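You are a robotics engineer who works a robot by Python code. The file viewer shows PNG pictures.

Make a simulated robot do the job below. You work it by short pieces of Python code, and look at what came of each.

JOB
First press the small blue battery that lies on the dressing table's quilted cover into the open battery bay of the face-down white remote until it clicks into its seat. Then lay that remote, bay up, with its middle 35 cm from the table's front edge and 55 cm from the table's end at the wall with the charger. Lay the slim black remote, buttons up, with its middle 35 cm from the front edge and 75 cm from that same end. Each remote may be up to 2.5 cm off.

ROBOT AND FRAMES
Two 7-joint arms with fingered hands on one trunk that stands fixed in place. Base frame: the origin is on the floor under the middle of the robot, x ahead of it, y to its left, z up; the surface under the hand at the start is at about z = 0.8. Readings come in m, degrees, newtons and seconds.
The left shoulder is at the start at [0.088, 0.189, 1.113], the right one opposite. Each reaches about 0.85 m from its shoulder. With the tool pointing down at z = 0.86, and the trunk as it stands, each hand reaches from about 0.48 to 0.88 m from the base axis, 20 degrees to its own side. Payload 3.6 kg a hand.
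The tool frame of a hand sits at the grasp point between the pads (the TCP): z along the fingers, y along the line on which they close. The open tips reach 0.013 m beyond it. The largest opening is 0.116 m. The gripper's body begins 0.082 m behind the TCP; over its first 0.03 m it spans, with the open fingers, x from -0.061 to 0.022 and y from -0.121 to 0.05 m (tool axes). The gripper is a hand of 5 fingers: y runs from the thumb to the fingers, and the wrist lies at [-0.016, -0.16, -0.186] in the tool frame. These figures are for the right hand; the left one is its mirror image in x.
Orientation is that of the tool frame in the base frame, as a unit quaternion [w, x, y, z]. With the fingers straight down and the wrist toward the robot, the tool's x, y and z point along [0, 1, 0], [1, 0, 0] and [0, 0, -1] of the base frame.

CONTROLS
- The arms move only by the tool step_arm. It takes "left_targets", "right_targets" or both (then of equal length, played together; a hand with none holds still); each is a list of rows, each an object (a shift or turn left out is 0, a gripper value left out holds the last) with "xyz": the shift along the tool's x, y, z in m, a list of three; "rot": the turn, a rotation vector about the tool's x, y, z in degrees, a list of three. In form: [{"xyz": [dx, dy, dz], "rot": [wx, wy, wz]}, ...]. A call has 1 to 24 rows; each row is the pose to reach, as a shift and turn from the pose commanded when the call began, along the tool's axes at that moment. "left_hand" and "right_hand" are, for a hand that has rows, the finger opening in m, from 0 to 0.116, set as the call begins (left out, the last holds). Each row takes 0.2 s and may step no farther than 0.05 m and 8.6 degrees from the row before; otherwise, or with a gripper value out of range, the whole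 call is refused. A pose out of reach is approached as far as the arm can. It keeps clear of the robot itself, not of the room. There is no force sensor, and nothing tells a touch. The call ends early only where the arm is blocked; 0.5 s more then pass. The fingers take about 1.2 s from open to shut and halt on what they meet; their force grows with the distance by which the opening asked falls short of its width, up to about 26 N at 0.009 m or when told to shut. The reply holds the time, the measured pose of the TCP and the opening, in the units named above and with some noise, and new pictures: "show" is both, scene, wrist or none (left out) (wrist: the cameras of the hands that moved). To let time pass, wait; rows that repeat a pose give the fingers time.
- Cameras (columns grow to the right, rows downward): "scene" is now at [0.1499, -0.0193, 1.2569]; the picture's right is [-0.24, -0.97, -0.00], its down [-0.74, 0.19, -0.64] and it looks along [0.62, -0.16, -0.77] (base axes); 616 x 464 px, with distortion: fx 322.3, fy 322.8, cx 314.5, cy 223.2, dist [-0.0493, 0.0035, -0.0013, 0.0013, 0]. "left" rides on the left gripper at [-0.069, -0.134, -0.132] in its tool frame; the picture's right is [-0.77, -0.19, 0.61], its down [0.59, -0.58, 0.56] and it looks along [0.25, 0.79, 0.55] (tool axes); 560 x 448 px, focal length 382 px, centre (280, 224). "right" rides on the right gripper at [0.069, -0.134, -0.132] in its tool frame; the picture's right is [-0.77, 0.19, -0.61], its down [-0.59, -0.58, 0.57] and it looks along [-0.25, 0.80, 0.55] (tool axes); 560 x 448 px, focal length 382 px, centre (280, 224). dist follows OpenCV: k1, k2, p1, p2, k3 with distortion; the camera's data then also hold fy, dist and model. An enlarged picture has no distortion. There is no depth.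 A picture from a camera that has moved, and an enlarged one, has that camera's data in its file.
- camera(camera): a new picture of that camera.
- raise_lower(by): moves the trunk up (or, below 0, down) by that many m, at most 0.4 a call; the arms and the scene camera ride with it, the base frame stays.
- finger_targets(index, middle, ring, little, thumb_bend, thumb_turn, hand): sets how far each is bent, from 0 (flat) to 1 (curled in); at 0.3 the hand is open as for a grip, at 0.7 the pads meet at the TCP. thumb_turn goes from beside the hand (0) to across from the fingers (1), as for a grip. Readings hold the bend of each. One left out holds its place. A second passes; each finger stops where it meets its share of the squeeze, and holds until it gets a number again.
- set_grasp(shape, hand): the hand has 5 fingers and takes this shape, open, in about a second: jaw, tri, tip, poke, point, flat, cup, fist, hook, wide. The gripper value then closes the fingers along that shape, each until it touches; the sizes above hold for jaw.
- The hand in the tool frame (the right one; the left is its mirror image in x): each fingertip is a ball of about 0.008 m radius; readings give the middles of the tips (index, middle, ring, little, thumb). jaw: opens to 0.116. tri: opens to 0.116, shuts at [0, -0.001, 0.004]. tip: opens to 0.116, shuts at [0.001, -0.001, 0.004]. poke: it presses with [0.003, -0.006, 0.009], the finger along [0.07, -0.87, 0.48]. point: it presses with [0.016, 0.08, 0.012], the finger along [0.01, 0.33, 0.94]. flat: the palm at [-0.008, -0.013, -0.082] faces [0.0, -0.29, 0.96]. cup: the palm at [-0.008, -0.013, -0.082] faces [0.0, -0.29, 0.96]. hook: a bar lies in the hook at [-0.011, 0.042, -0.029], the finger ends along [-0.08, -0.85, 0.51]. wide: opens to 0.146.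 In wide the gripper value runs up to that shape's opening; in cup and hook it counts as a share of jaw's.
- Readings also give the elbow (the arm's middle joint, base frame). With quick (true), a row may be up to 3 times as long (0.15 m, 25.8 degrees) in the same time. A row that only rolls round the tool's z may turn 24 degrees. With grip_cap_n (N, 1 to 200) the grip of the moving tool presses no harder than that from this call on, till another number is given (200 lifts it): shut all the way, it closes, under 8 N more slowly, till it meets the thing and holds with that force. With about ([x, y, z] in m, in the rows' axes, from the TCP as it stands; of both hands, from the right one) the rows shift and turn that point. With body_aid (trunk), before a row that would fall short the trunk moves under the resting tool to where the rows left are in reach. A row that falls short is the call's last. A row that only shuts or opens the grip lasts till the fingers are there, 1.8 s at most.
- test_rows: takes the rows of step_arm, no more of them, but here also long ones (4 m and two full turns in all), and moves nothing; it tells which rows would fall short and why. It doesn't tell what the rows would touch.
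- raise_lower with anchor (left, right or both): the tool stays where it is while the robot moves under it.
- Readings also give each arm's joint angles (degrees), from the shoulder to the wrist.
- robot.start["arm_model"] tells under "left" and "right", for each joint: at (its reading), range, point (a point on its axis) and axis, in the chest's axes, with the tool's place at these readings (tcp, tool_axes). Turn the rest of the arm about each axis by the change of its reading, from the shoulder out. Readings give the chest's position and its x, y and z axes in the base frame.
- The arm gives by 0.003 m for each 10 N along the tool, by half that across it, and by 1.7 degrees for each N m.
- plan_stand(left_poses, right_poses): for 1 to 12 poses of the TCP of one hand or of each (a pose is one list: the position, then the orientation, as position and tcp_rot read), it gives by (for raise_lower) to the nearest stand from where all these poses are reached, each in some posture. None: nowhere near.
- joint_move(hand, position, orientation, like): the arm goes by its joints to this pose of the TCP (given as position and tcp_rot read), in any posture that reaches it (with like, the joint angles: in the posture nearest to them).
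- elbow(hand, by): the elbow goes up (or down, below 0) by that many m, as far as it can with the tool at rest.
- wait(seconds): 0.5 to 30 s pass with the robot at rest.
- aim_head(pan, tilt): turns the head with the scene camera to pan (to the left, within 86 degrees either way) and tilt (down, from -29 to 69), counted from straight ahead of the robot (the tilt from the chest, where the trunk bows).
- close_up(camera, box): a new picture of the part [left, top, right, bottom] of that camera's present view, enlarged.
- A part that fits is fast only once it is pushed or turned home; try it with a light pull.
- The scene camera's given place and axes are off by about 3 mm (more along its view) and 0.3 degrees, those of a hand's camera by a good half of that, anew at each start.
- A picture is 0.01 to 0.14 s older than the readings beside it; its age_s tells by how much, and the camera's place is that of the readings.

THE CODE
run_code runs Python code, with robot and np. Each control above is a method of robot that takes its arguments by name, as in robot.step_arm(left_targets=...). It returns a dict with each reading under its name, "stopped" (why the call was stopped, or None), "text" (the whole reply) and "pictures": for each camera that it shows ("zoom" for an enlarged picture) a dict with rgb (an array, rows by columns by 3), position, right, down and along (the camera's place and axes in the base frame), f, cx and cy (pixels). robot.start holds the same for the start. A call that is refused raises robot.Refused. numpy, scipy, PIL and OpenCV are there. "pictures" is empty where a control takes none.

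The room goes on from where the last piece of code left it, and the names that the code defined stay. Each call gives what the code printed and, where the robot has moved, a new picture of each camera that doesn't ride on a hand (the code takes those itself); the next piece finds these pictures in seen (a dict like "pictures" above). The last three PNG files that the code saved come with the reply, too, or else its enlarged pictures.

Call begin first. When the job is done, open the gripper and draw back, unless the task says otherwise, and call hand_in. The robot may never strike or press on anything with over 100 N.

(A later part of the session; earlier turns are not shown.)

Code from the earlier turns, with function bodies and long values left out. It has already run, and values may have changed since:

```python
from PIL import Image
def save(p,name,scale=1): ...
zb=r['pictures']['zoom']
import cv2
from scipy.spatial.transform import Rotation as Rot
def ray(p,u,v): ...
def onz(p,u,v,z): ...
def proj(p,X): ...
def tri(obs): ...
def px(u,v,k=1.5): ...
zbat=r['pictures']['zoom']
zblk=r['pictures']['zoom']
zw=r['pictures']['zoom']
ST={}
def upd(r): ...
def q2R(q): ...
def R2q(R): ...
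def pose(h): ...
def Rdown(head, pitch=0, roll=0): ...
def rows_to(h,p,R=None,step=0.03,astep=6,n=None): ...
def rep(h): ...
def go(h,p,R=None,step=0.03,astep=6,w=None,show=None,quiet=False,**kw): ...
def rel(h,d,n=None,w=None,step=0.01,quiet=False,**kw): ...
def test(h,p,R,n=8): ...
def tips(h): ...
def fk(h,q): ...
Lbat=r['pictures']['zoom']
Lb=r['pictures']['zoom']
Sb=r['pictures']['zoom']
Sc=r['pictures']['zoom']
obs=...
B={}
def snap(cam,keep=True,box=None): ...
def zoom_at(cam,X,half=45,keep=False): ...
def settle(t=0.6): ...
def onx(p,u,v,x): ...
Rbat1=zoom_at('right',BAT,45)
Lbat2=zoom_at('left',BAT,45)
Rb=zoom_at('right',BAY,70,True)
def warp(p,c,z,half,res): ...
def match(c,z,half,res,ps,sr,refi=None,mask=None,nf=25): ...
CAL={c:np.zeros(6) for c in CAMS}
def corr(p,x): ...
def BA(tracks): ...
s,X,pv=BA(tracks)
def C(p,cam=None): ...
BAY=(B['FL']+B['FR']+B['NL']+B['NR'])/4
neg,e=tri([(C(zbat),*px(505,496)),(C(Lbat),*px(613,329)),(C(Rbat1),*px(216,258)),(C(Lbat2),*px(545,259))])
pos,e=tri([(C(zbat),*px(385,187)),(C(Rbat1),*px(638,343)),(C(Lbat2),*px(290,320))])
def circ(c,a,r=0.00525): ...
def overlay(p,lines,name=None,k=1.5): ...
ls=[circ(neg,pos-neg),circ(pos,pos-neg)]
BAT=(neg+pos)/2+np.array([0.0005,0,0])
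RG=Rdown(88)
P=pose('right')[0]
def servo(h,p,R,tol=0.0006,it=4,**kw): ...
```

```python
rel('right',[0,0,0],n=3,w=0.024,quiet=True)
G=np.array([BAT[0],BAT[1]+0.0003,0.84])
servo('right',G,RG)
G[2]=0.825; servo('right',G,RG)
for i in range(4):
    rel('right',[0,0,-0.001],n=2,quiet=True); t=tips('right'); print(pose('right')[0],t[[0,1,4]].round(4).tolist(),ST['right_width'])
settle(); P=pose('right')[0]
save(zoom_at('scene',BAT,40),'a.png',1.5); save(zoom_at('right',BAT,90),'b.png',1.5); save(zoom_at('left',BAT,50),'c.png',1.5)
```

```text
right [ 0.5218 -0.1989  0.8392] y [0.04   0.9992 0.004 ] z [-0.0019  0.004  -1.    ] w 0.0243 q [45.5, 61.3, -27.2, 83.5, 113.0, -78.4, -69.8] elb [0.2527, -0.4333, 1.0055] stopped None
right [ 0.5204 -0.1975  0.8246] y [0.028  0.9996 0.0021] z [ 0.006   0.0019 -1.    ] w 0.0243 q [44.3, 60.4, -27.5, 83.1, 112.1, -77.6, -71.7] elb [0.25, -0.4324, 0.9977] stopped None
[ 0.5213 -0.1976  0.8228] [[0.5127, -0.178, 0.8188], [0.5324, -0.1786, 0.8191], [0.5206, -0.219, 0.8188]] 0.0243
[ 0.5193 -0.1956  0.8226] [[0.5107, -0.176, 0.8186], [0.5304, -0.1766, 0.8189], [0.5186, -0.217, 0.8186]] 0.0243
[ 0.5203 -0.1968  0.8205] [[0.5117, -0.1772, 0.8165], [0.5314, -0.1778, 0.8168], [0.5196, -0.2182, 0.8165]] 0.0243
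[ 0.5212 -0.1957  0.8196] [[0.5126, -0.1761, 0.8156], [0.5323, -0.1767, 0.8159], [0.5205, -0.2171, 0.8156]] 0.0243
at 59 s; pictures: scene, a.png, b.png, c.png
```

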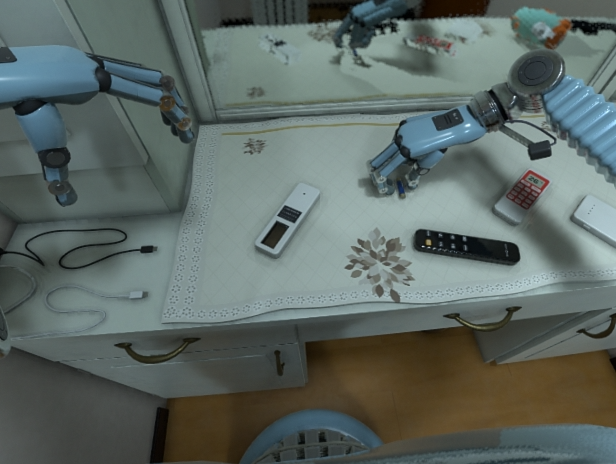

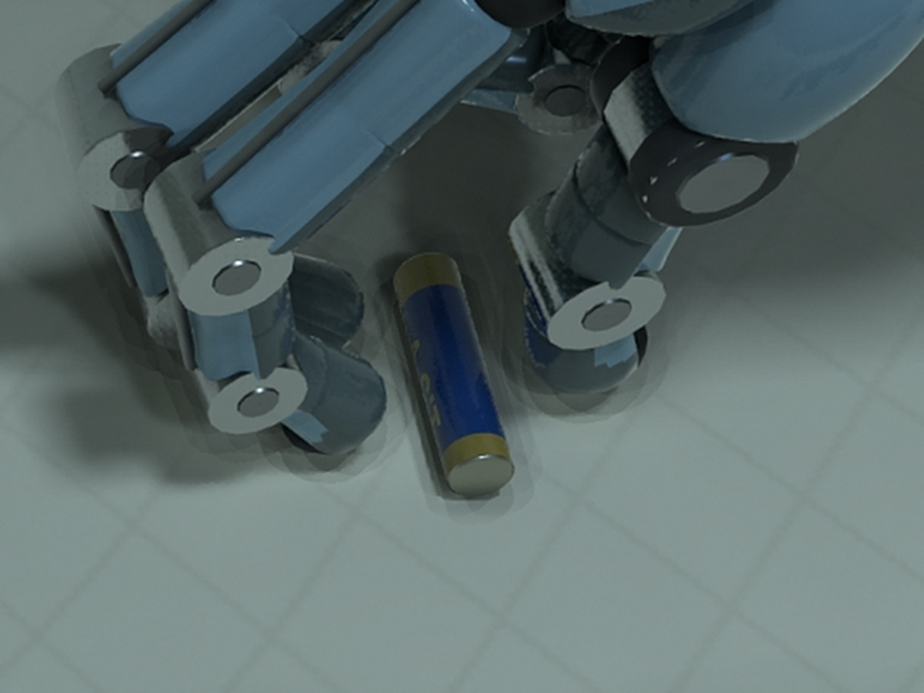

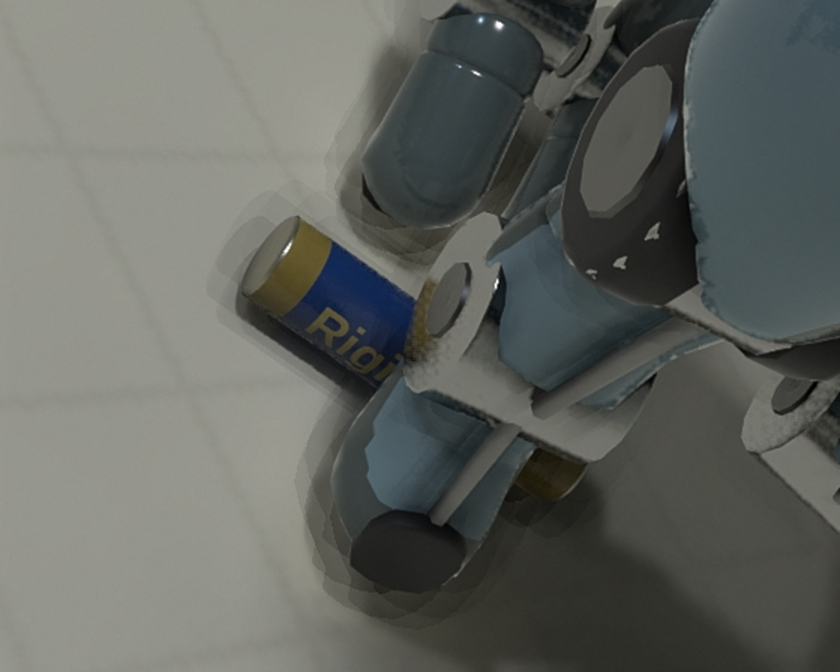

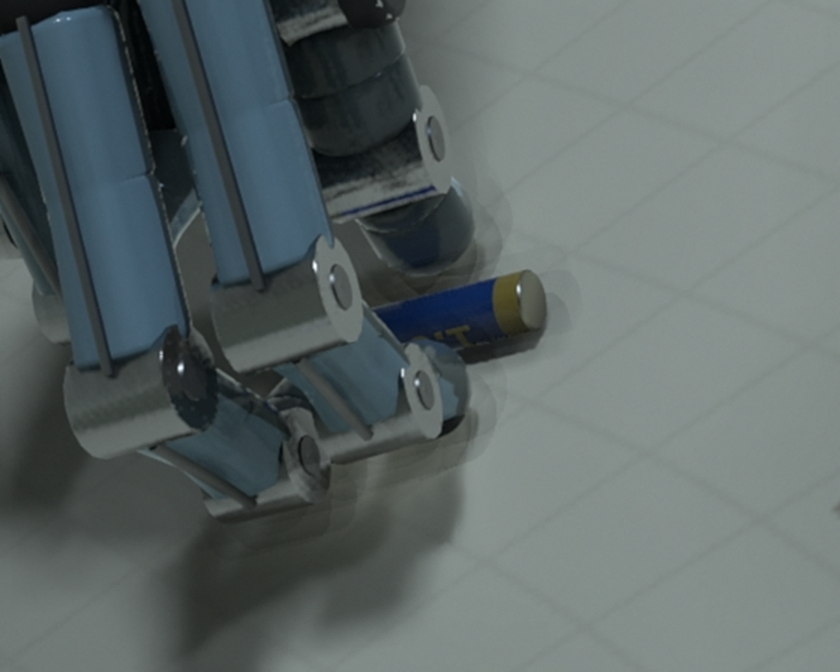

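```python
rel('right',[0,0,0],n=5,w=0.0,grip_cap_n=8); print(ST['right_fingertips'],ST['right_bend'])
settle(); print(ST['right_width'],ST['right_fingertips'])
save(zoom_at('scene',BAT,40),'a.png',1.5)
rel('right',[0,0,0.02],step=0.004); settle(); print(ST['right_width'],ST['right_fingertips'])
P=pose('right')[0]
H1=zoom_at('scene',P,40); H2=zoom_at('right',P,90); H3=zoom_at('left',P,50)
save(H1,'b.png',1.5); save(H2,'c.png',1.5)
```

```text
right [ 0.5209 -0.1961  0.819 ] y [0.028  0.9996 0.0021] z [ 0.006   0.0019 -1.    ] w 0.0019 q [44.1, 60.1, -27.7, 83.0, 111.8, -77.3, -71.8] elb [0.2485, -0.429, 0.9936] stopped None
[[0.0094, 0.0044, 0.0034], [-0.009, 0.005, 0.0045], [-0.0257, -0.0259, -0.0582], [-0.0372, -0.0272, -0.0671], [0.0002, -0.015, 0.0034]] [0.71, 0.71, 0.99, 1.0, 0.66, 1.0]
0.0041 [[0.0095, 0.0038, 0.0048], [-0.009, 0.005, 0.0045], [-0.0257, -0.0259, -0.0582], [-0.0372, -0.0272, -0.0671], [0.0002, -0.015, 0.0034]]
right [ 0.5202 -0.1974  0.8405] y [0.028  0.9996 0.0021] z [ 0.006   0.0019 -1.    ] w 0.0041 q [45.1, 61.3, -26.7, 84.5, 112.5, -78.4, -69.6] elb [0.2507, -0.4327, 1.0007] stopped None
0.0041 [[0.0095, 0.0038, 0.0048], [-0.009, 0.005, 0.0045], [-0.0257, -0.0259, -0.0582], [-0.0372, -0.0272, -0.0671], [0.0002, -0.015, 0.0034]]
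at 64 s; pictures: scene, a.png, b.png, c.png
```

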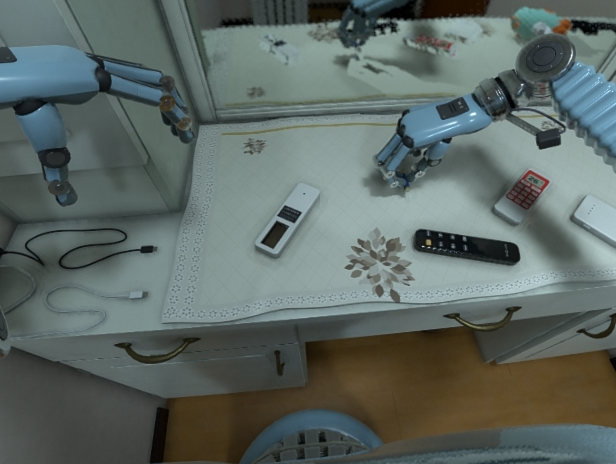

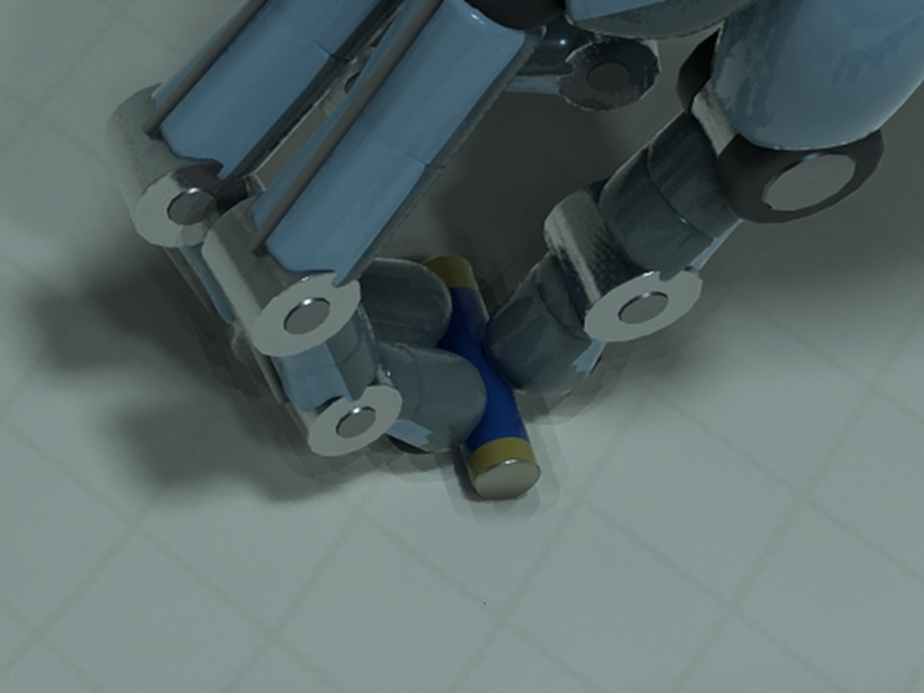

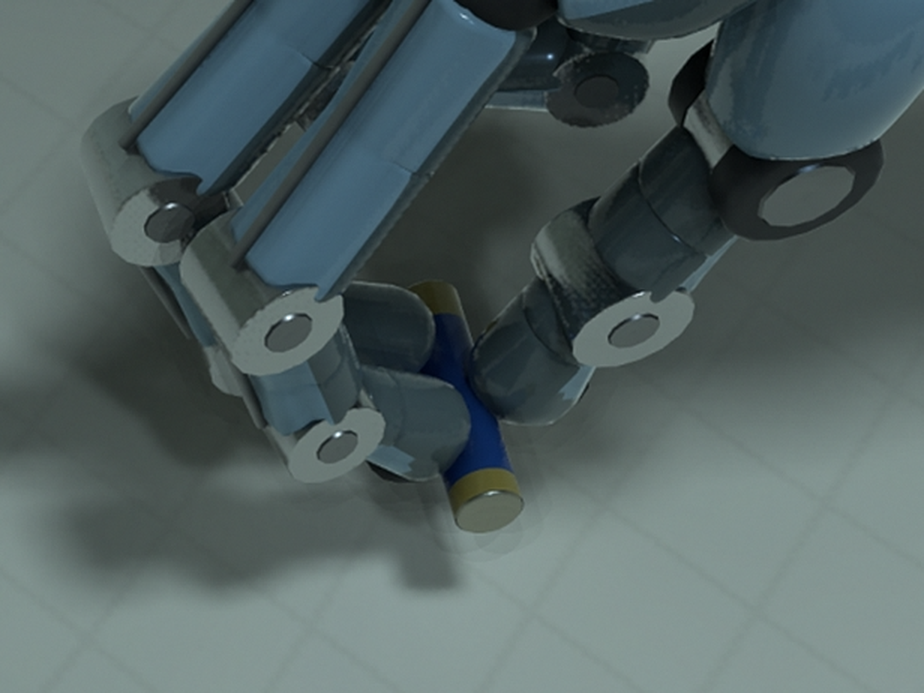

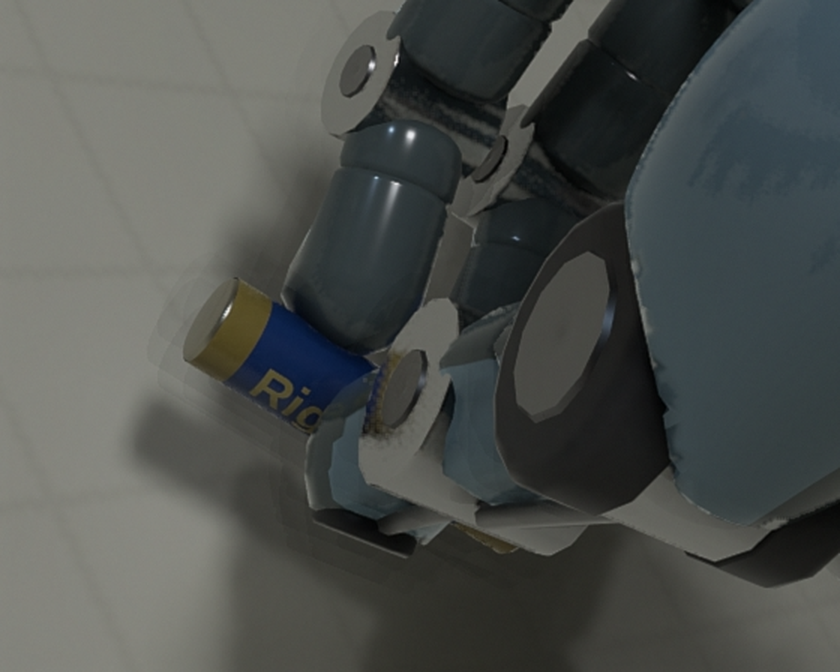

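```python
P,Rt=pose('right')
n_,e=tri([(C(H1),*px(489,511)),(C(H2),*px(211,320))]); print(n_,e, Rt.T@(n_-P))
p_=onz(C(H1),*px(433,305),n_[2]); print(p_,np.linalg.norm(p_-n_),Rt.T@(p_-P))
ls=[circ(n_,p_-n_),circ(p_,p_-n_)]
overlay(H1,ls,'a.png'); overlay(H2,ls,'b.png'); overlay(H3,ls,'c.png')
```

```text
[ 0.4987 -0.2011  0.83  ] [0.0005, 0.0005] [ 0.0218 -0.0041  0.0101]
[ 0.5426 -0.2033  0.83  ] 0.04395593665437016 [-0.0222 -0.0051  0.0103]
at 64 s; pictures: a.png, b.png, c.png
```

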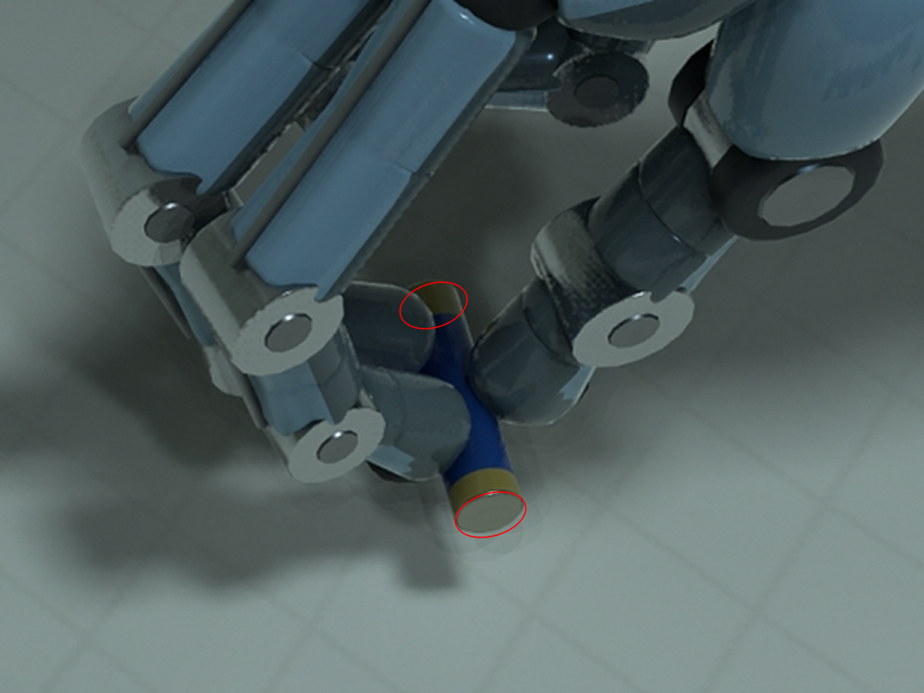

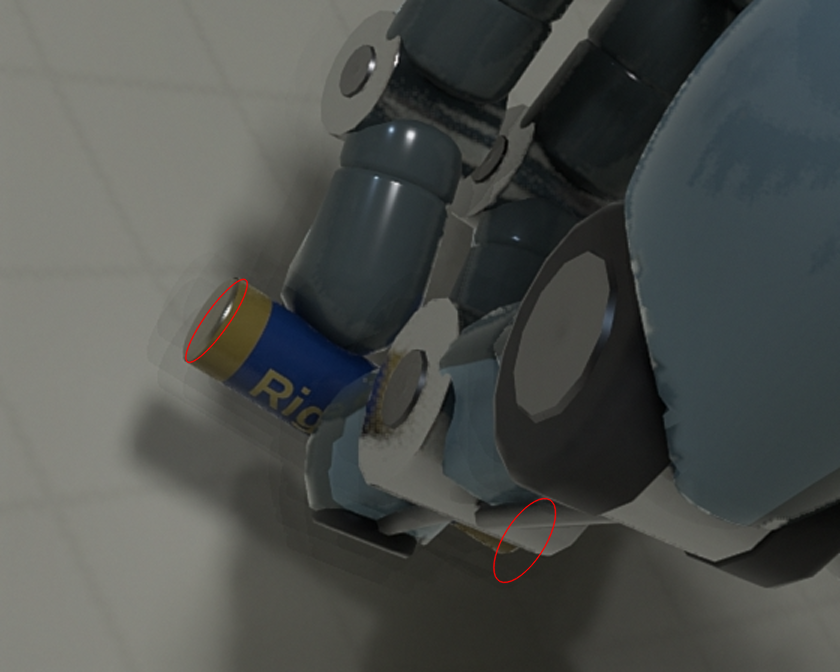

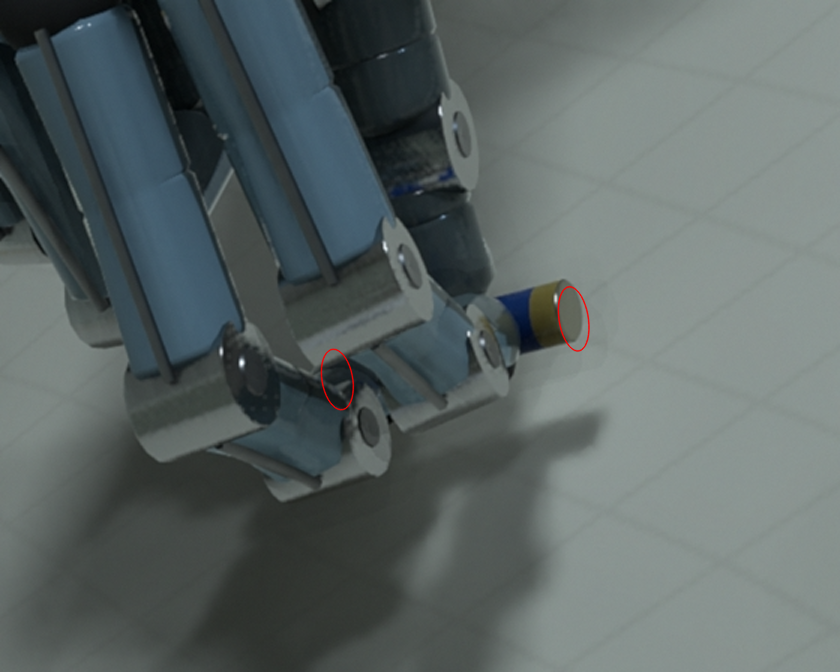

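```python
BT=np.array([-0.0002,-0.0046,0.0092])
ax=B['FL']+B['FR']-B['NL']-B['NR']; ax[2]=0; ax/=np.linalg.norm(ax); nl=np.array([-ax[1],ax[0],0]); hd=np.degrees(np.arctan2(ax[1],ax[0])); print(hd,BAY)
LANE=BAY+nl*0.0054+ax*0.0008
RB=Rdown(hd+90+1.0)
def tcp_for(bc,R): return bc-R@BT
rel('right',[0,0,0.02],step=0.007,quiet=True)
T=tcp_for(LANE+[0,0,0.022],RB)
go('right',T,RB,step=0.015,astep=3); settle()
print(ST['right_width'],ST['right_fingertips'])
P=pose('right')[0]
H1=zoom_at('scene',P,40); H2=zoom_at('right',P+[0,0,-0.015],90); H3=zoom_at('left',P+[0,0,-0.015],50)
save(H1,'a.png',1.5); save(H2,'b.png',1.5); save(H3,'c.png',1.5)
```

```text
-33.437961348466075 [0.4312 0.0313 0.827 ]
right [0.4388 0.0419 0.8561] y [ 0.536   0.8442 -0.0011] z [-0.0038  0.0011 -1.    ] w 0.0043 q [48.9, 45.6, -42.7, 131.0, 49.4, -66.1, 22.3] elb [0.2857, -0.3648, 0.9511] stopped None
0.0043 [[0.0093, 0.0043, 0.0032], [-0.009, 0.005, 0.0045], [-0.0257, -0.0259, -0.0582], [-0.0372, -0.0272, -0.0671], [0.0002, -0.015, 0.0034]]
at 69 s; pictures: scene, a.png, b.png, c.png
```

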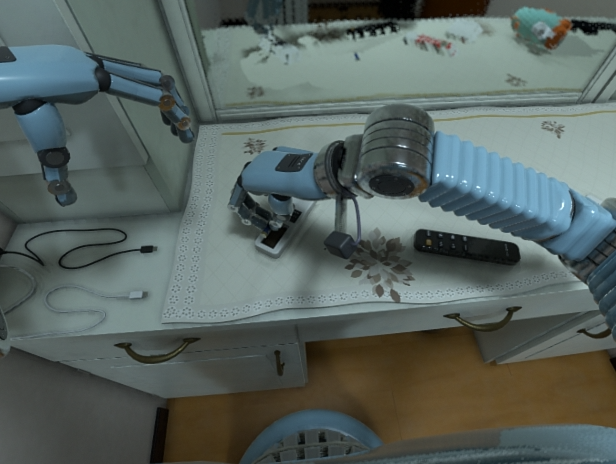

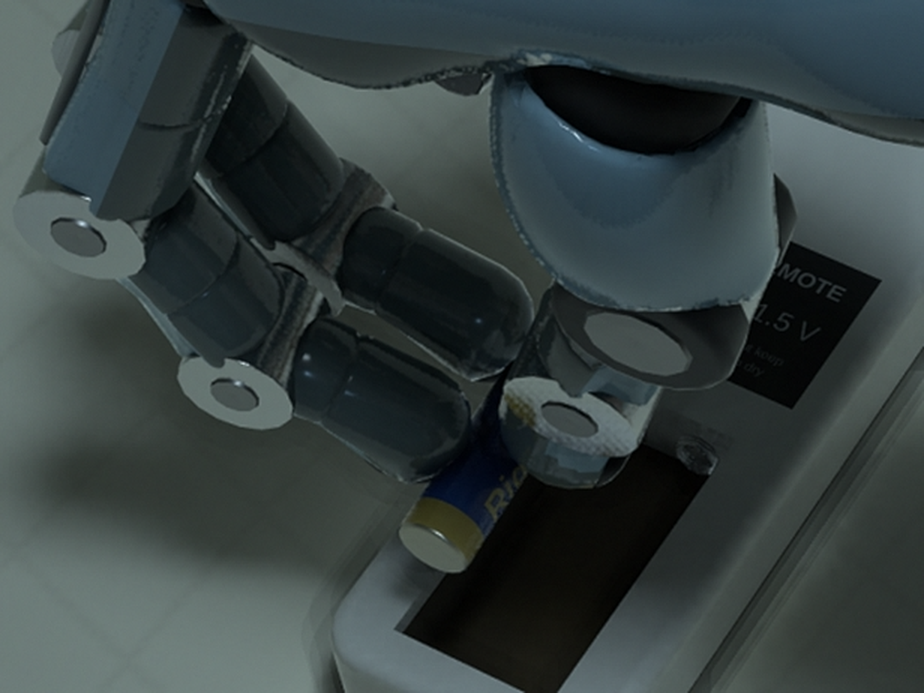

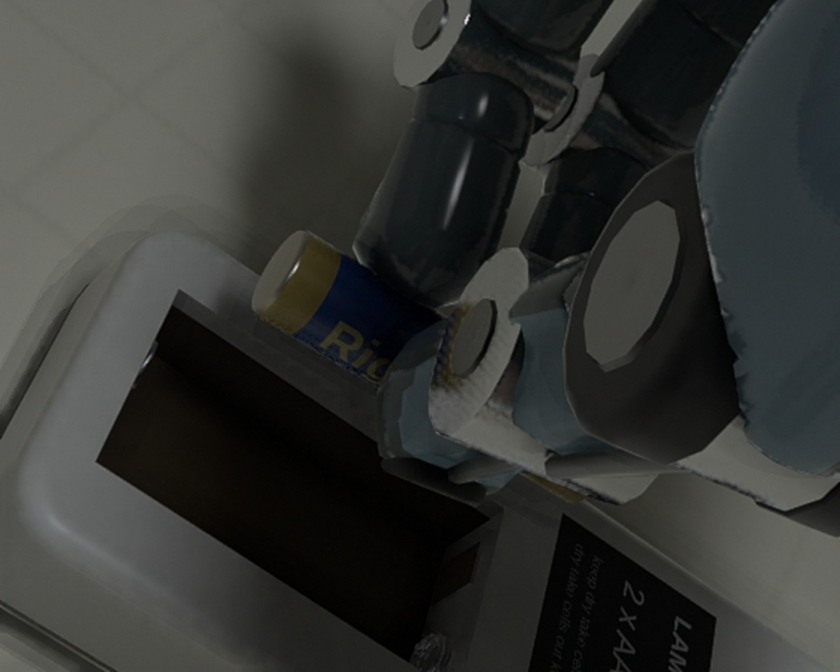

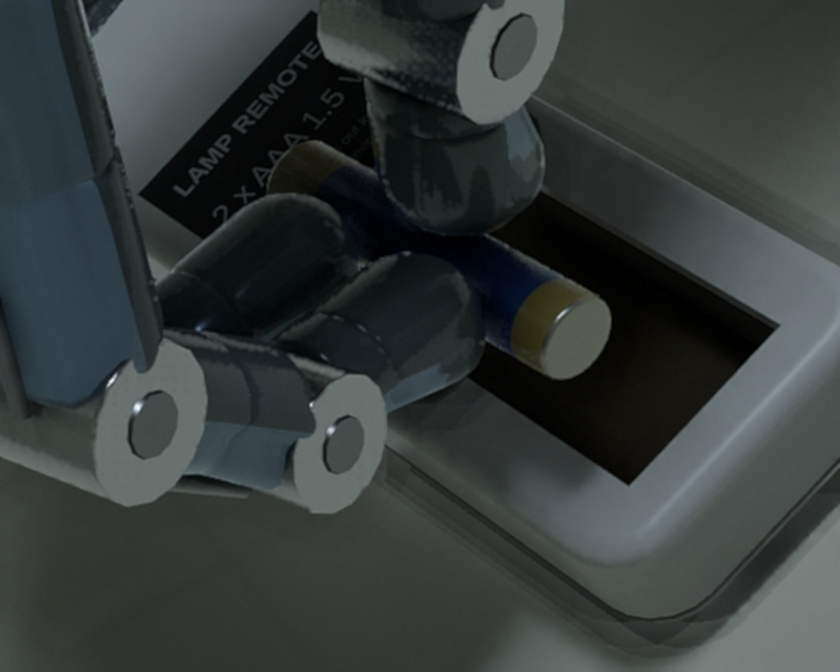

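```python
def anch(p,pts):
    q=C(p); d=np.mean([np.array(px(u,v))-proj(q,B[k_])[0] for k_,u,v in pts],0)
    print(p['cam'],'shift px',d,'mm',d/q['f']*np.linalg.norm(BAY-q['position'])*1000)
    q['cx']+=d[0]; q['cy']+=d[1]; return q
def bayc(X): d=X-BAY; return np.array([d@ax,d@nl,d[2]])*1000
A1=anch(H1,[('NL',395,630),('labR',792,408)]); A2=anch(H2,[('NL',179,289),('NR',96,460),('labL',563,513)]); A3=anch(H3,[('NL',630,485),('NR',781,326)])
P,Rt=pose('right')
n_,e=tri([(A1,*px(433,549)),(A2,*px(278,275)),(A3,*px(577,337))]); print(bayc(n_),e,Rt.T@(n_-P))
for dz in(0,0.001,0.002):
    p_=onz(A3,*px(301,176),n_[2]+dz); print(bayc(p_),np.linalg.norm(p_-n_),Rt.T@(p_-P))
p_=onz(A3,*px(301,176),n_[2]+0.0005)
def ov2(q,lines,name,k=1.5,gain=1.6):
    im=cv2.resize(np.clip(q['rgb']*float(gain),0,255).astype(np.uint8),None,fx=k,fy=k,interpolation=cv2.INTER_CUBIC)
    for ln in lines:
        uv=(proj(q,ln)+0.5)*k-0.5
        cv2.polylines(im,[np.round(uv*16).astype(np.int32)],False,(255,0,0),1,cv2.LINE_AA,4)
    Image.fromarray(im).save(name)
rim=np.array([B[k_] for k_ in('FL','FR','NR','NL','FL')])
ls=[circ(n_,p_-n_),circ(p_,p_-n_),rim]
ov2(A1,ls,'a.png');ov2(A2,ls,'b.png');ov2(A3,ls,'c.png')
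```

```text
scene shift px [0.4157 1.121 ] mm [0.0868 0.234 ]
right shift px [-9.0645 -4.5962] mm [-1.6122 -0.8175]
left shift px [ 1.8711 -6.474 ] mm [ 0.3609 -1.2488]
[-20.1699   5.6209  19.0993] [0.0002, 0.0003, 0.0003] [ 0.021  -0.0069  0.0099]
[23.9207  7.3246 19.0993] 0.04412351658815099 [-0.0231 -0.006   0.0098]
[23.0584  7.5384 20.0993] 0.04328236440885761 [-0.0223 -0.0057  0.0088]
[22.1961  7.7522 21.0993] 0.04246669273204846 [-0.0214 -0.0055  0.0078]
at 69 s; pictures: a.png, b.png, c.png
```

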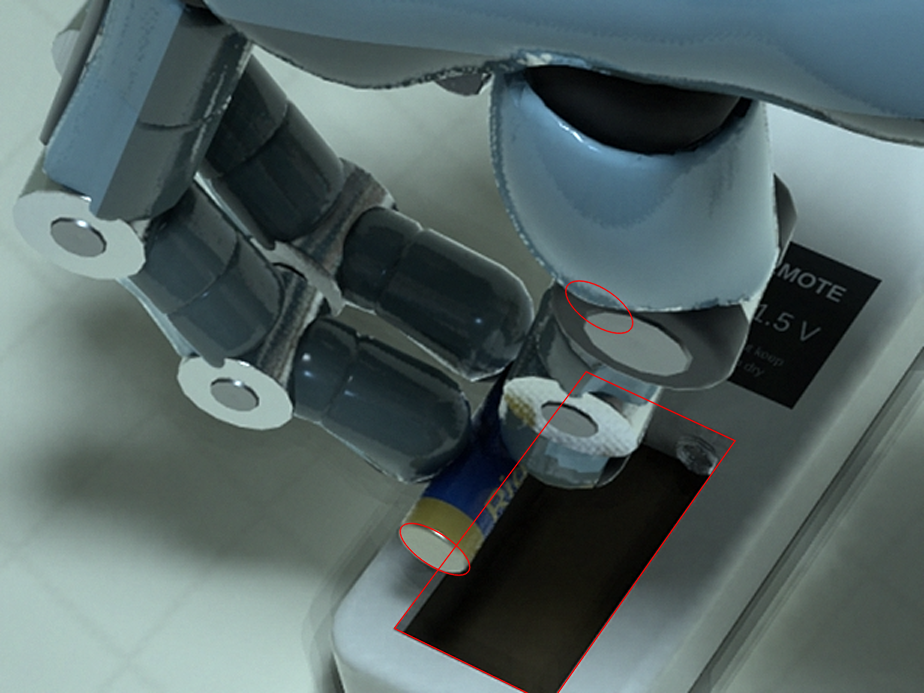

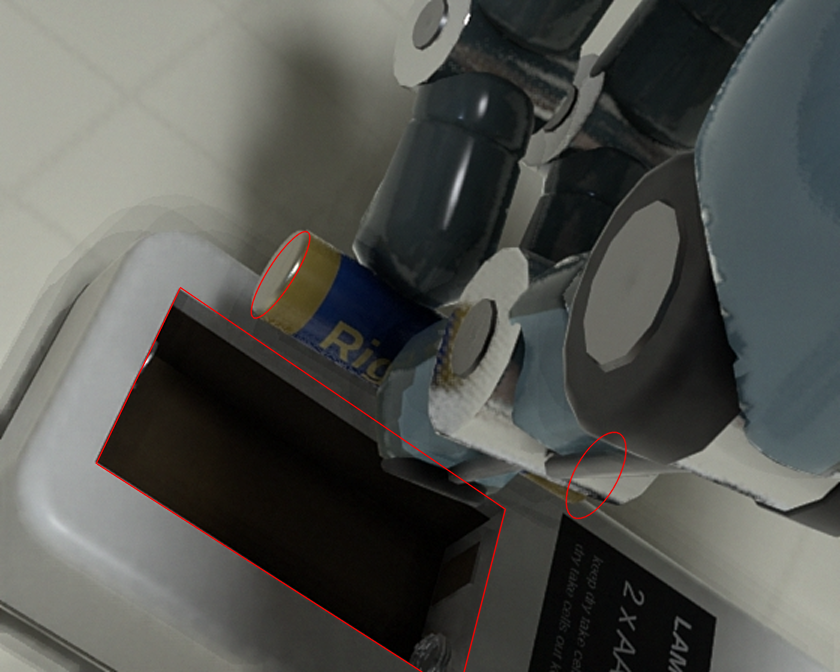

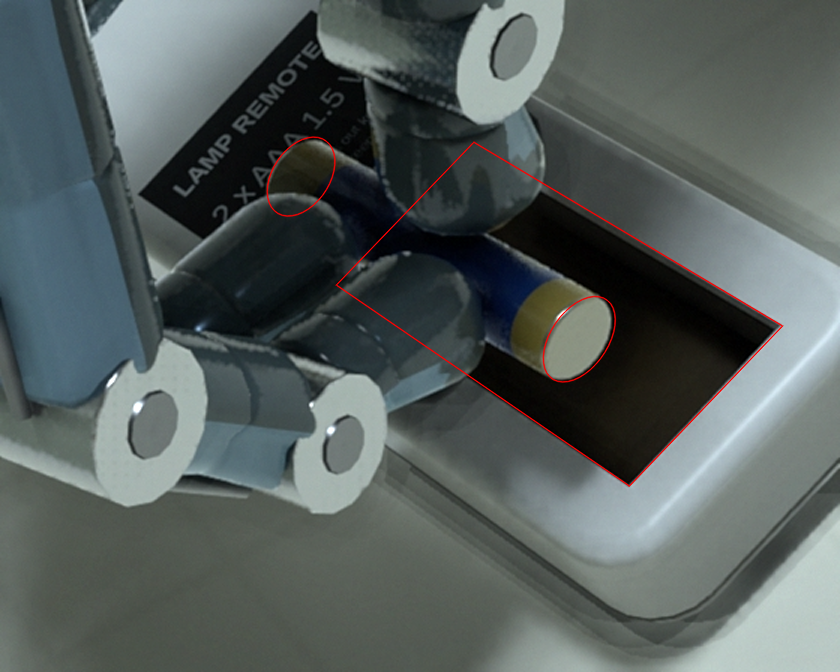

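```python
p_=onz(A3,*px(303,178),n_[2]+0.0013)
BTn=Rt.T@(n_-P); BTp=Rt.T@(p_-P); BT=(BTn+BTp)/2
def batt_now():
    P,Rt=pose('right'); return bayc(P+Rt@BTn).round(1),bayc(P+Rt@BTp).round(1)
print(batt_now())
d=Rt@(BTp-BTn); yaw=np.degrees(np.arctan2(d@nl,d@ax)); tilt=np.degrees(np.arcsin(d[2]/np.linalg.norm(d))); print(yaw,tilt)
RB=Rot.from_rotvec(nl*np.radians(tilt*0.6)).as_matrix()@Rot.from_euler('z',-yaw,degrees=True).as_matrix()@Rt
def target(al,la,z): return BAY+ax*al/1000+nl*la/1000+[0,0,z/1000]-RB@BT
servo('right',target(0,5.5,9),RB,tol=0.0007); settle(); print(batt_now())
def look3(X,gain=1.6):
    H=zoom_at('scene',X,30),zoom_at('right',X,90),zoom_at('left',X,45)
    for h,n in zip(H,'abc'): save(dict(rgb=np.clip(h['rgb']*float(gain),0,255).astype(np.uint8)),n+'.png',1.5)
    return H
H1,H2,H3=look3(BAY)
```

```text
(array([-20.2,   5.6,  19.1]), array([22.4,  7.7, 20.4]))
2.7644624346432094 1.7486025035325314
right [0.4377 0.0423 0.8468] y [ 0.5759  0.8175 -0.0021] z [-0.023   0.0136 -0.9996] w 0.0043 q [47.3, 44.5, -43.2, 130.9, 46.5, -66.6, 24.9] elb [0.2848, -0.3625, 0.9387] stopped None
(array([-22. ,   6.5,  10.5]), array([20.6,  6.5, 10.8]))
at 73 s; pictures: scene, a.png, b.png, c.png
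```

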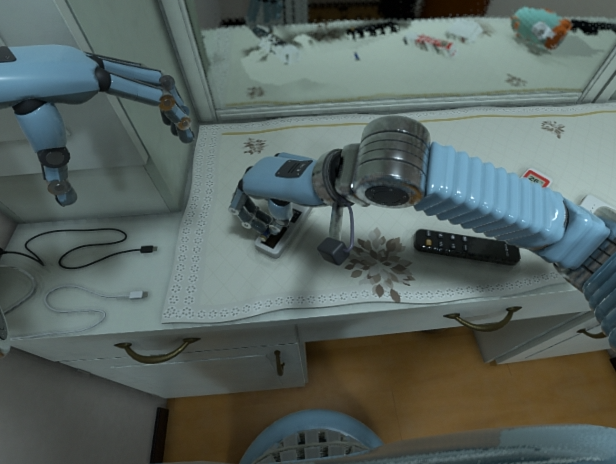

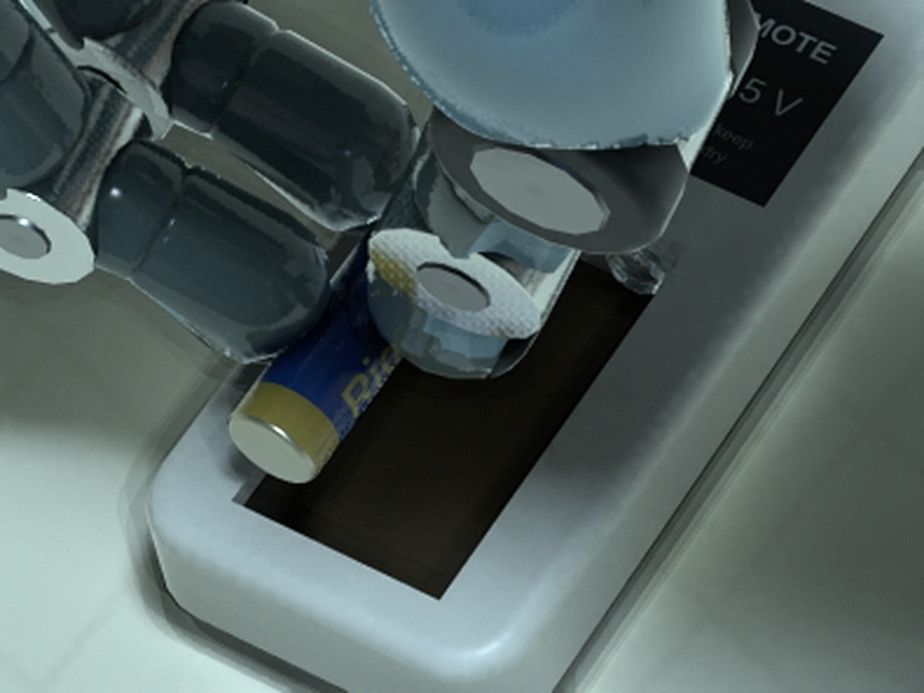

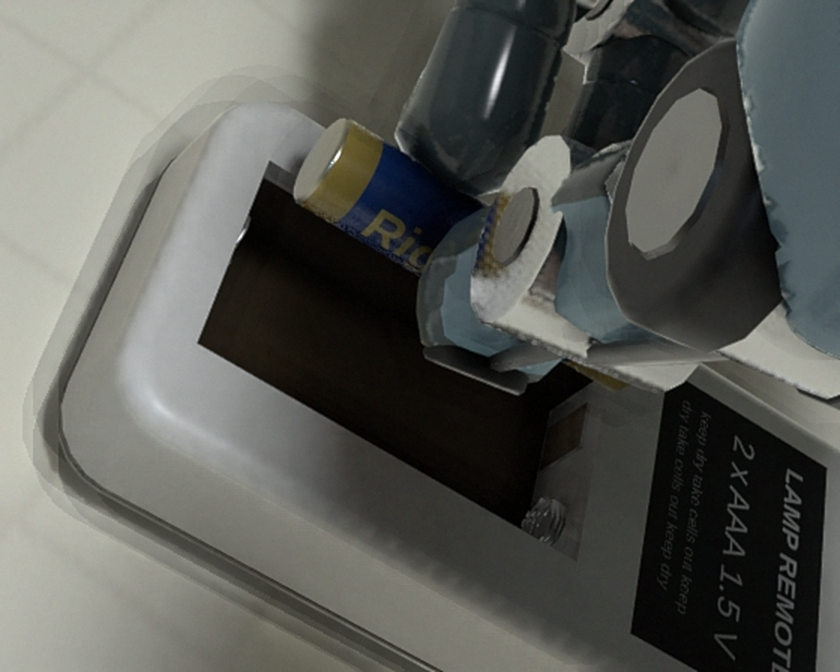

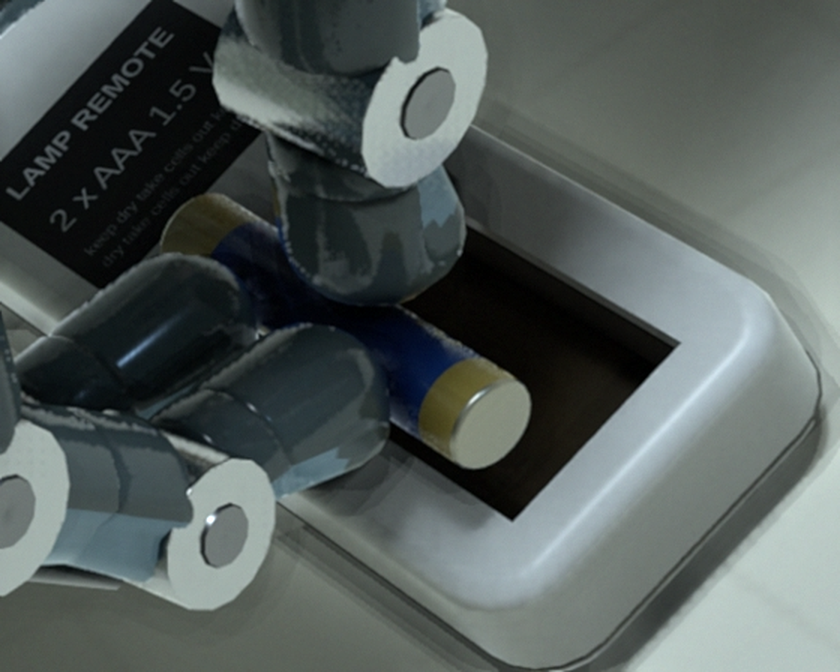

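```python
A1=anch(H1,[('NL',231,501),('NR',439,600),('labR',764,206)]); A2=anch(H2,[('NL',269,161),('NR',198,343),('labR',631,632)]); A3=anch(H3,[('NL',513,521),('NR',682,344)])
P,Rt=pose('right')
n_,e=tri([(A1,*px(274,450)),(A2,*px(319,162)),(A3,*px(492,423))]); print(bayc(n_),e)
p_=onz(A3,*px(199,236),n_[2]+0.0003); print(bayc(p_))
BTn=Rt.T@(n_-P); BTp=Rt.T@(p_-P); BT=(BTn+BTp)/2
# relative move with no further iteration
bc=bayc((n_+p_)/2); want=np.array([0.2,5.6,4.5]); dd=(want-bc)/1000
rel('right',ax*dd[0]+nl*dd[1]+[0,0,dd[2]],n=4); settle(); print(batt_now(),ST['right_fingertips'])
H1,H2,H3=look3(BAY)
```

```text
scene shift px [0.2657 1.1563] mm [0.0415 0.1808]
right shift px [-9.3359 -1.0686] mm [-1.6103 -0.1843]
left shift px [ 2.2436 -6.5487] mm [ 0.3895 -1.1369]
[-21.9747   7.1788  10.0316] [0.0, 0.0002, 0.0002]
[20.6944  7.7739 10.3316]
right [0.437  0.0388 0.8418] y [ 0.5759  0.8175 -0.0021] z [-0.023   0.0136 -0.9996] w 0.0043 q [46.2, 45.0, -43.3, 131.1, 46.1, -65.8, 24.5] elb [0.2774, -0.3683, 0.9368] stopped None
(array([-20.5,   3.9,   5.2]), array([22.1,  4.5,  5.5])) [[0.0093, 0.0043, 0.0032], [-0.009, 0.005, 0.0045], [-0.0257, -0.0259, -0.0582], [-0.0372, -0.0272, -0.0671], [0.0002, -0.015, 0.0034]]
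at 75 s; pictures: scene, a.png, b.png, c.png
```

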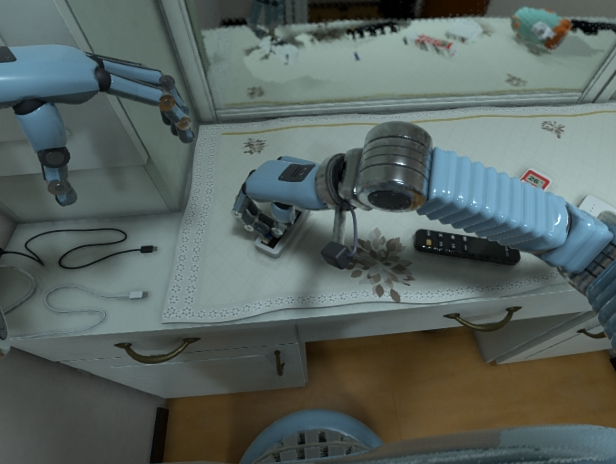

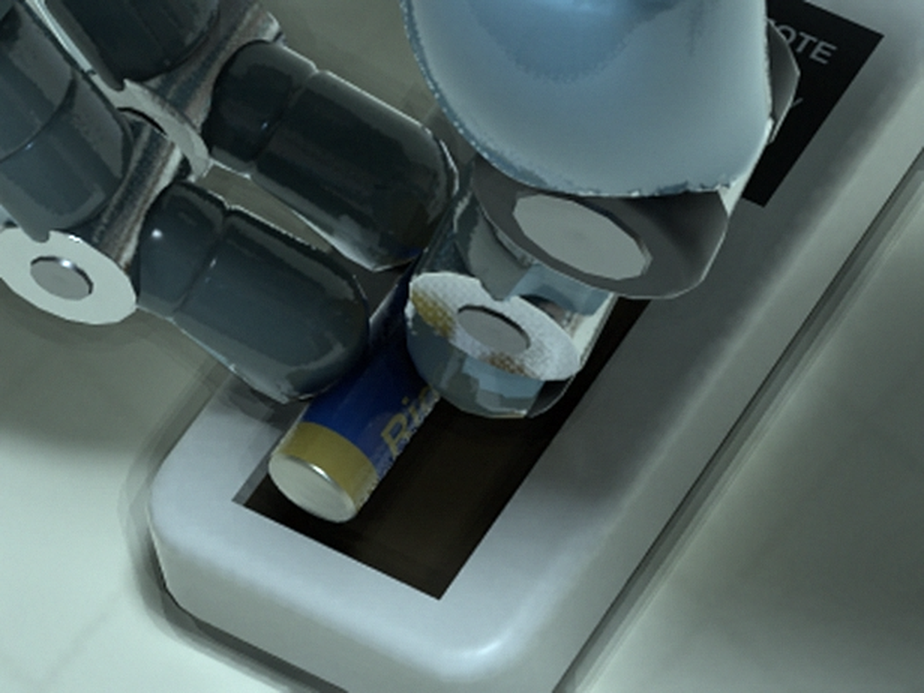

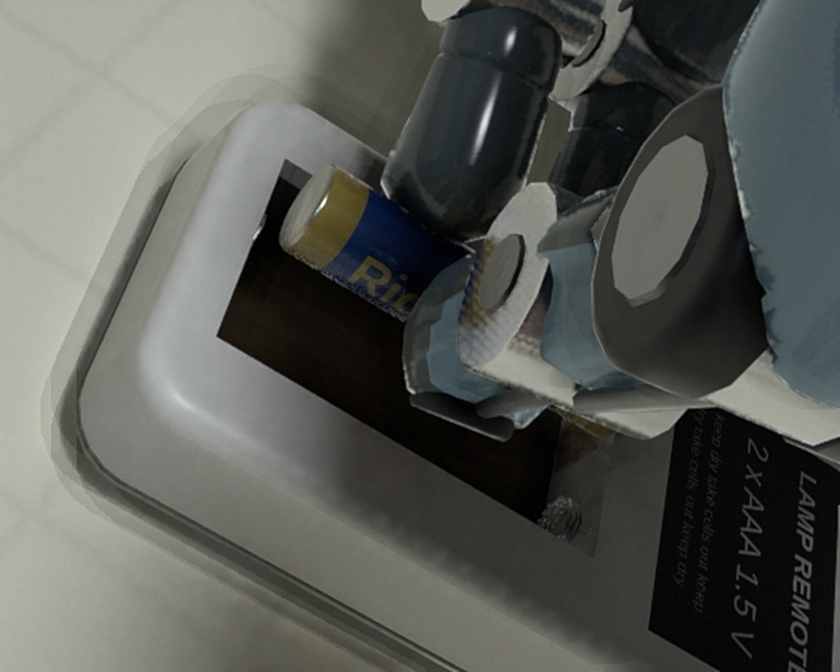

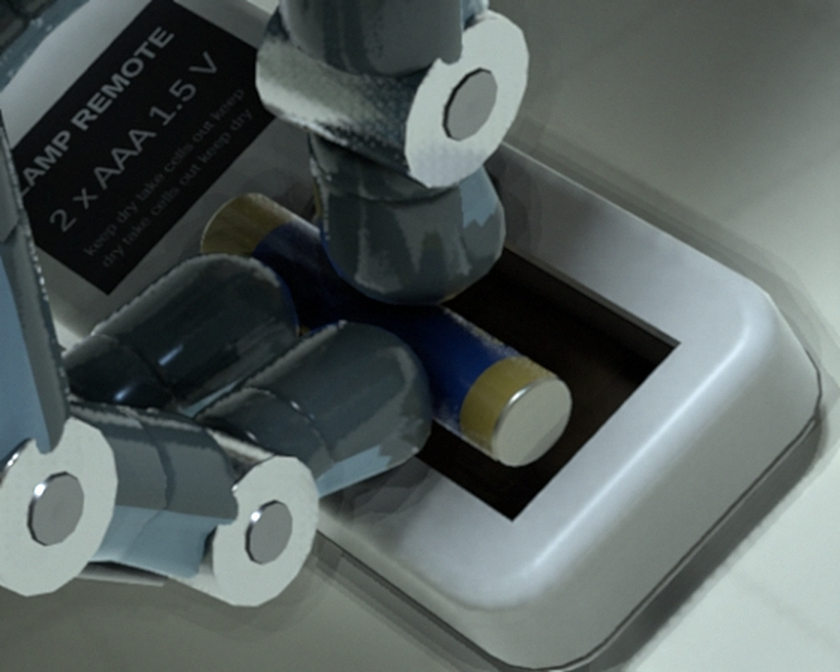

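```python
rel('right',ax*(-0.0004)+nl*0.0007+[0,0,-0.002],n=3); settle(); print(batt_now(),ST['right_fingertips'])
H1,H2,H3=look3(BAY)
```

```text
right [0.4358 0.04   0.8398] y [ 0.5759  0.8175 -0.0021] z [-0.023   0.0136 -0.9996] w 0.0043 q [46.0, 44.8, -43.6, 130.8, 45.7, -65.6, 24.3] elb [0.278, -0.3651, 0.9374] stopped None
(array([-22.2,   4.1,   3. ]), array([20.4,  4.7,  3.3])) [[0.0093, 0.0043, 0.0032], [-0.009, 0.005, 0.0045], [-0.0257, -0.0259, -0.0582], [-0.0372, -0.0272, -0.0671], [0.0002, -0.015, 0.0034]]
at 76 s; pictures: scene, a.png, b.png, c.png
```

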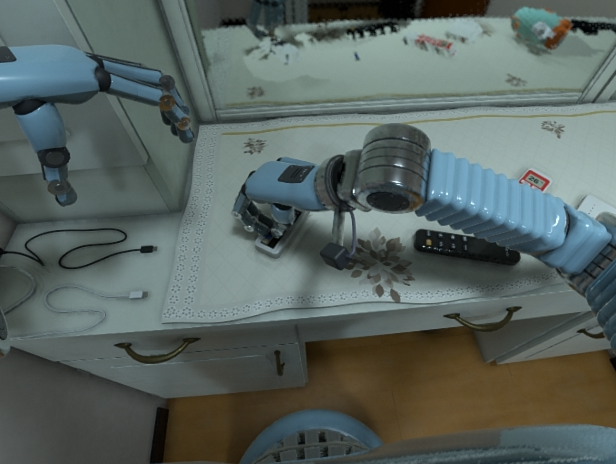

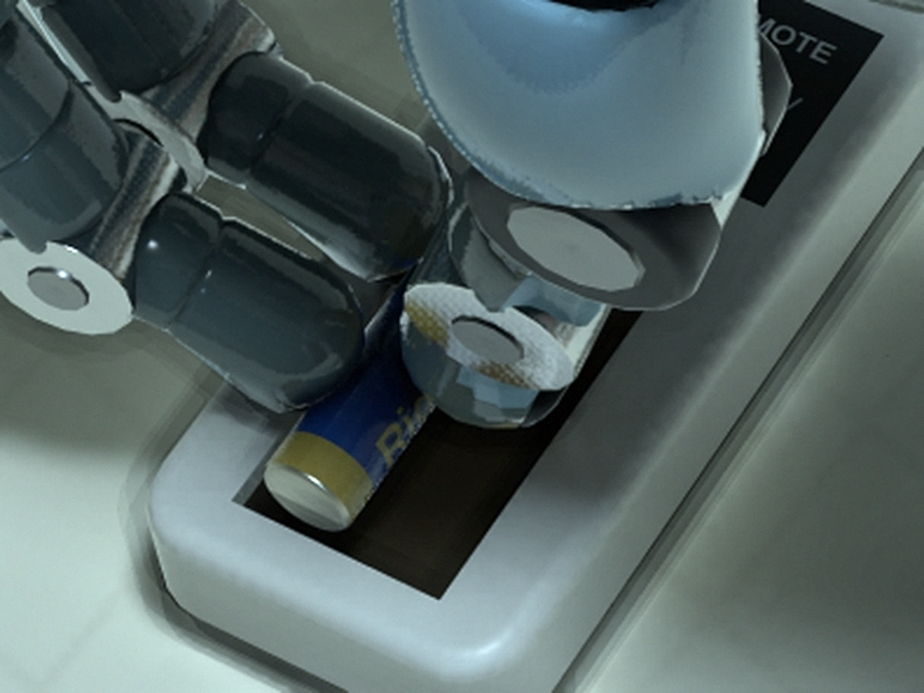

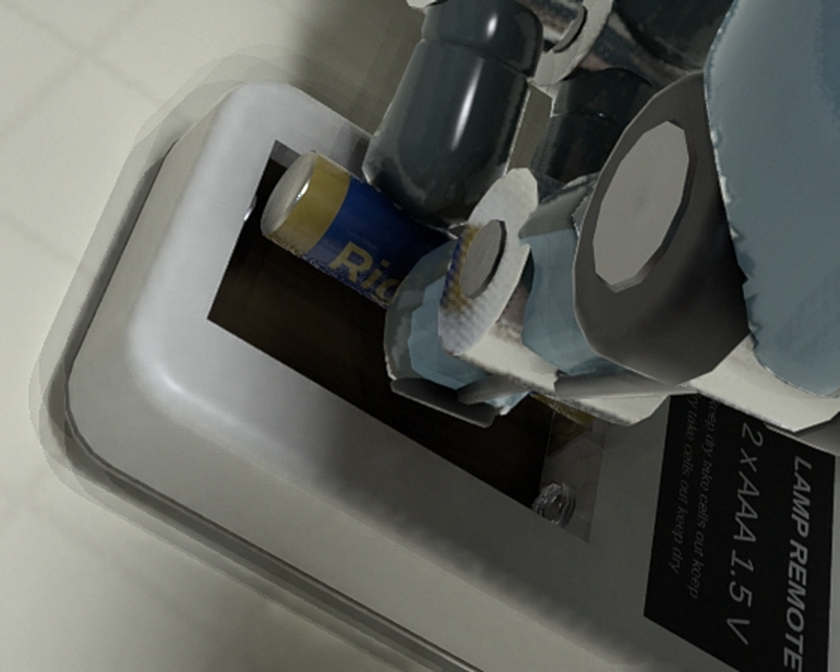

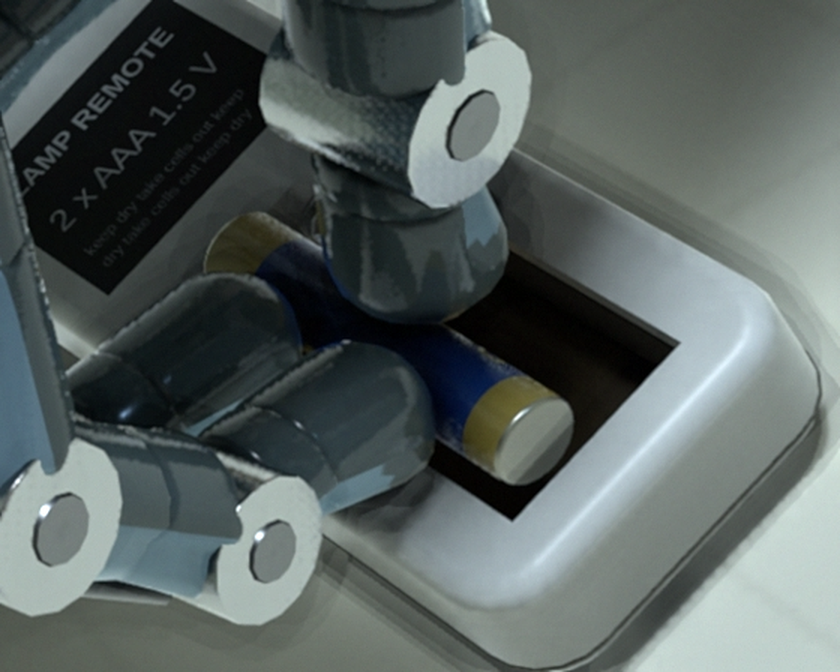

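```python
A1=anch(H1,[('NL',231,501),('NR',439,600),('labR',764,206)]); A2=anch(H2,[('NL',275,139),('NR',207,319),('labR',644,613)]); A3=anch(H3,[('NL',513,521),('NR',682,344)])
n_,e=tri([(A1,*px(308,498)),(A2,*px(288,195)),(A3,*px(535,439))]); print(bayc(n_),e)
rel('right',[0,0,0],n=4,w=0.018); print(ST['right_fingertips'])
rel('right',[0,0,0.03],step=0.006); settle()
H1,H2,H3=look3(BAY)
```

```text
scene shift px [0.2657 1.1563] mm [0.0415 0.1808]
right shift px [ -4.3652 -14.6248] mm [-0.7368 -2.4686]
left shift px [ 2.2436 -6.5487] mm [ 0.3895 -1.1369]
[-21.3226   4.5536   2.1417] [0.0002, 0.0001, 0.0002]
right [0.4358 0.0399 0.8399] y [ 0.5759  0.8175 -0.0021] z [-0.023   0.0136 -0.9996] w 0.0164 q [46.0, 44.8, -43.6, 130.8, 45.7, -65.5, 24.3] elb [0.2775, -0.3634, 0.938] stopped None
[[0.0099, 0.0158, 0.0044], [-0.0092, 0.0166, 0.0044], [-0.027, -0.0273, -0.0517], [-0.0361, -0.0285, -0.0597], [-0.0009, -0.0184, 0.0041]]
right [0.4344 0.0406 0.8684] y [ 0.5723  0.82   -0.0015] z [-0.0211  0.0129 -0.9997] w 0.0164 q [49.6, 45.4, -41.1, 132.9, 49.5, -69.2, 26.5] elb [0.2907, -0.3622, 0.9524] stopped None
at 81 s; pictures: scene, a.png, b.png, c.png
```

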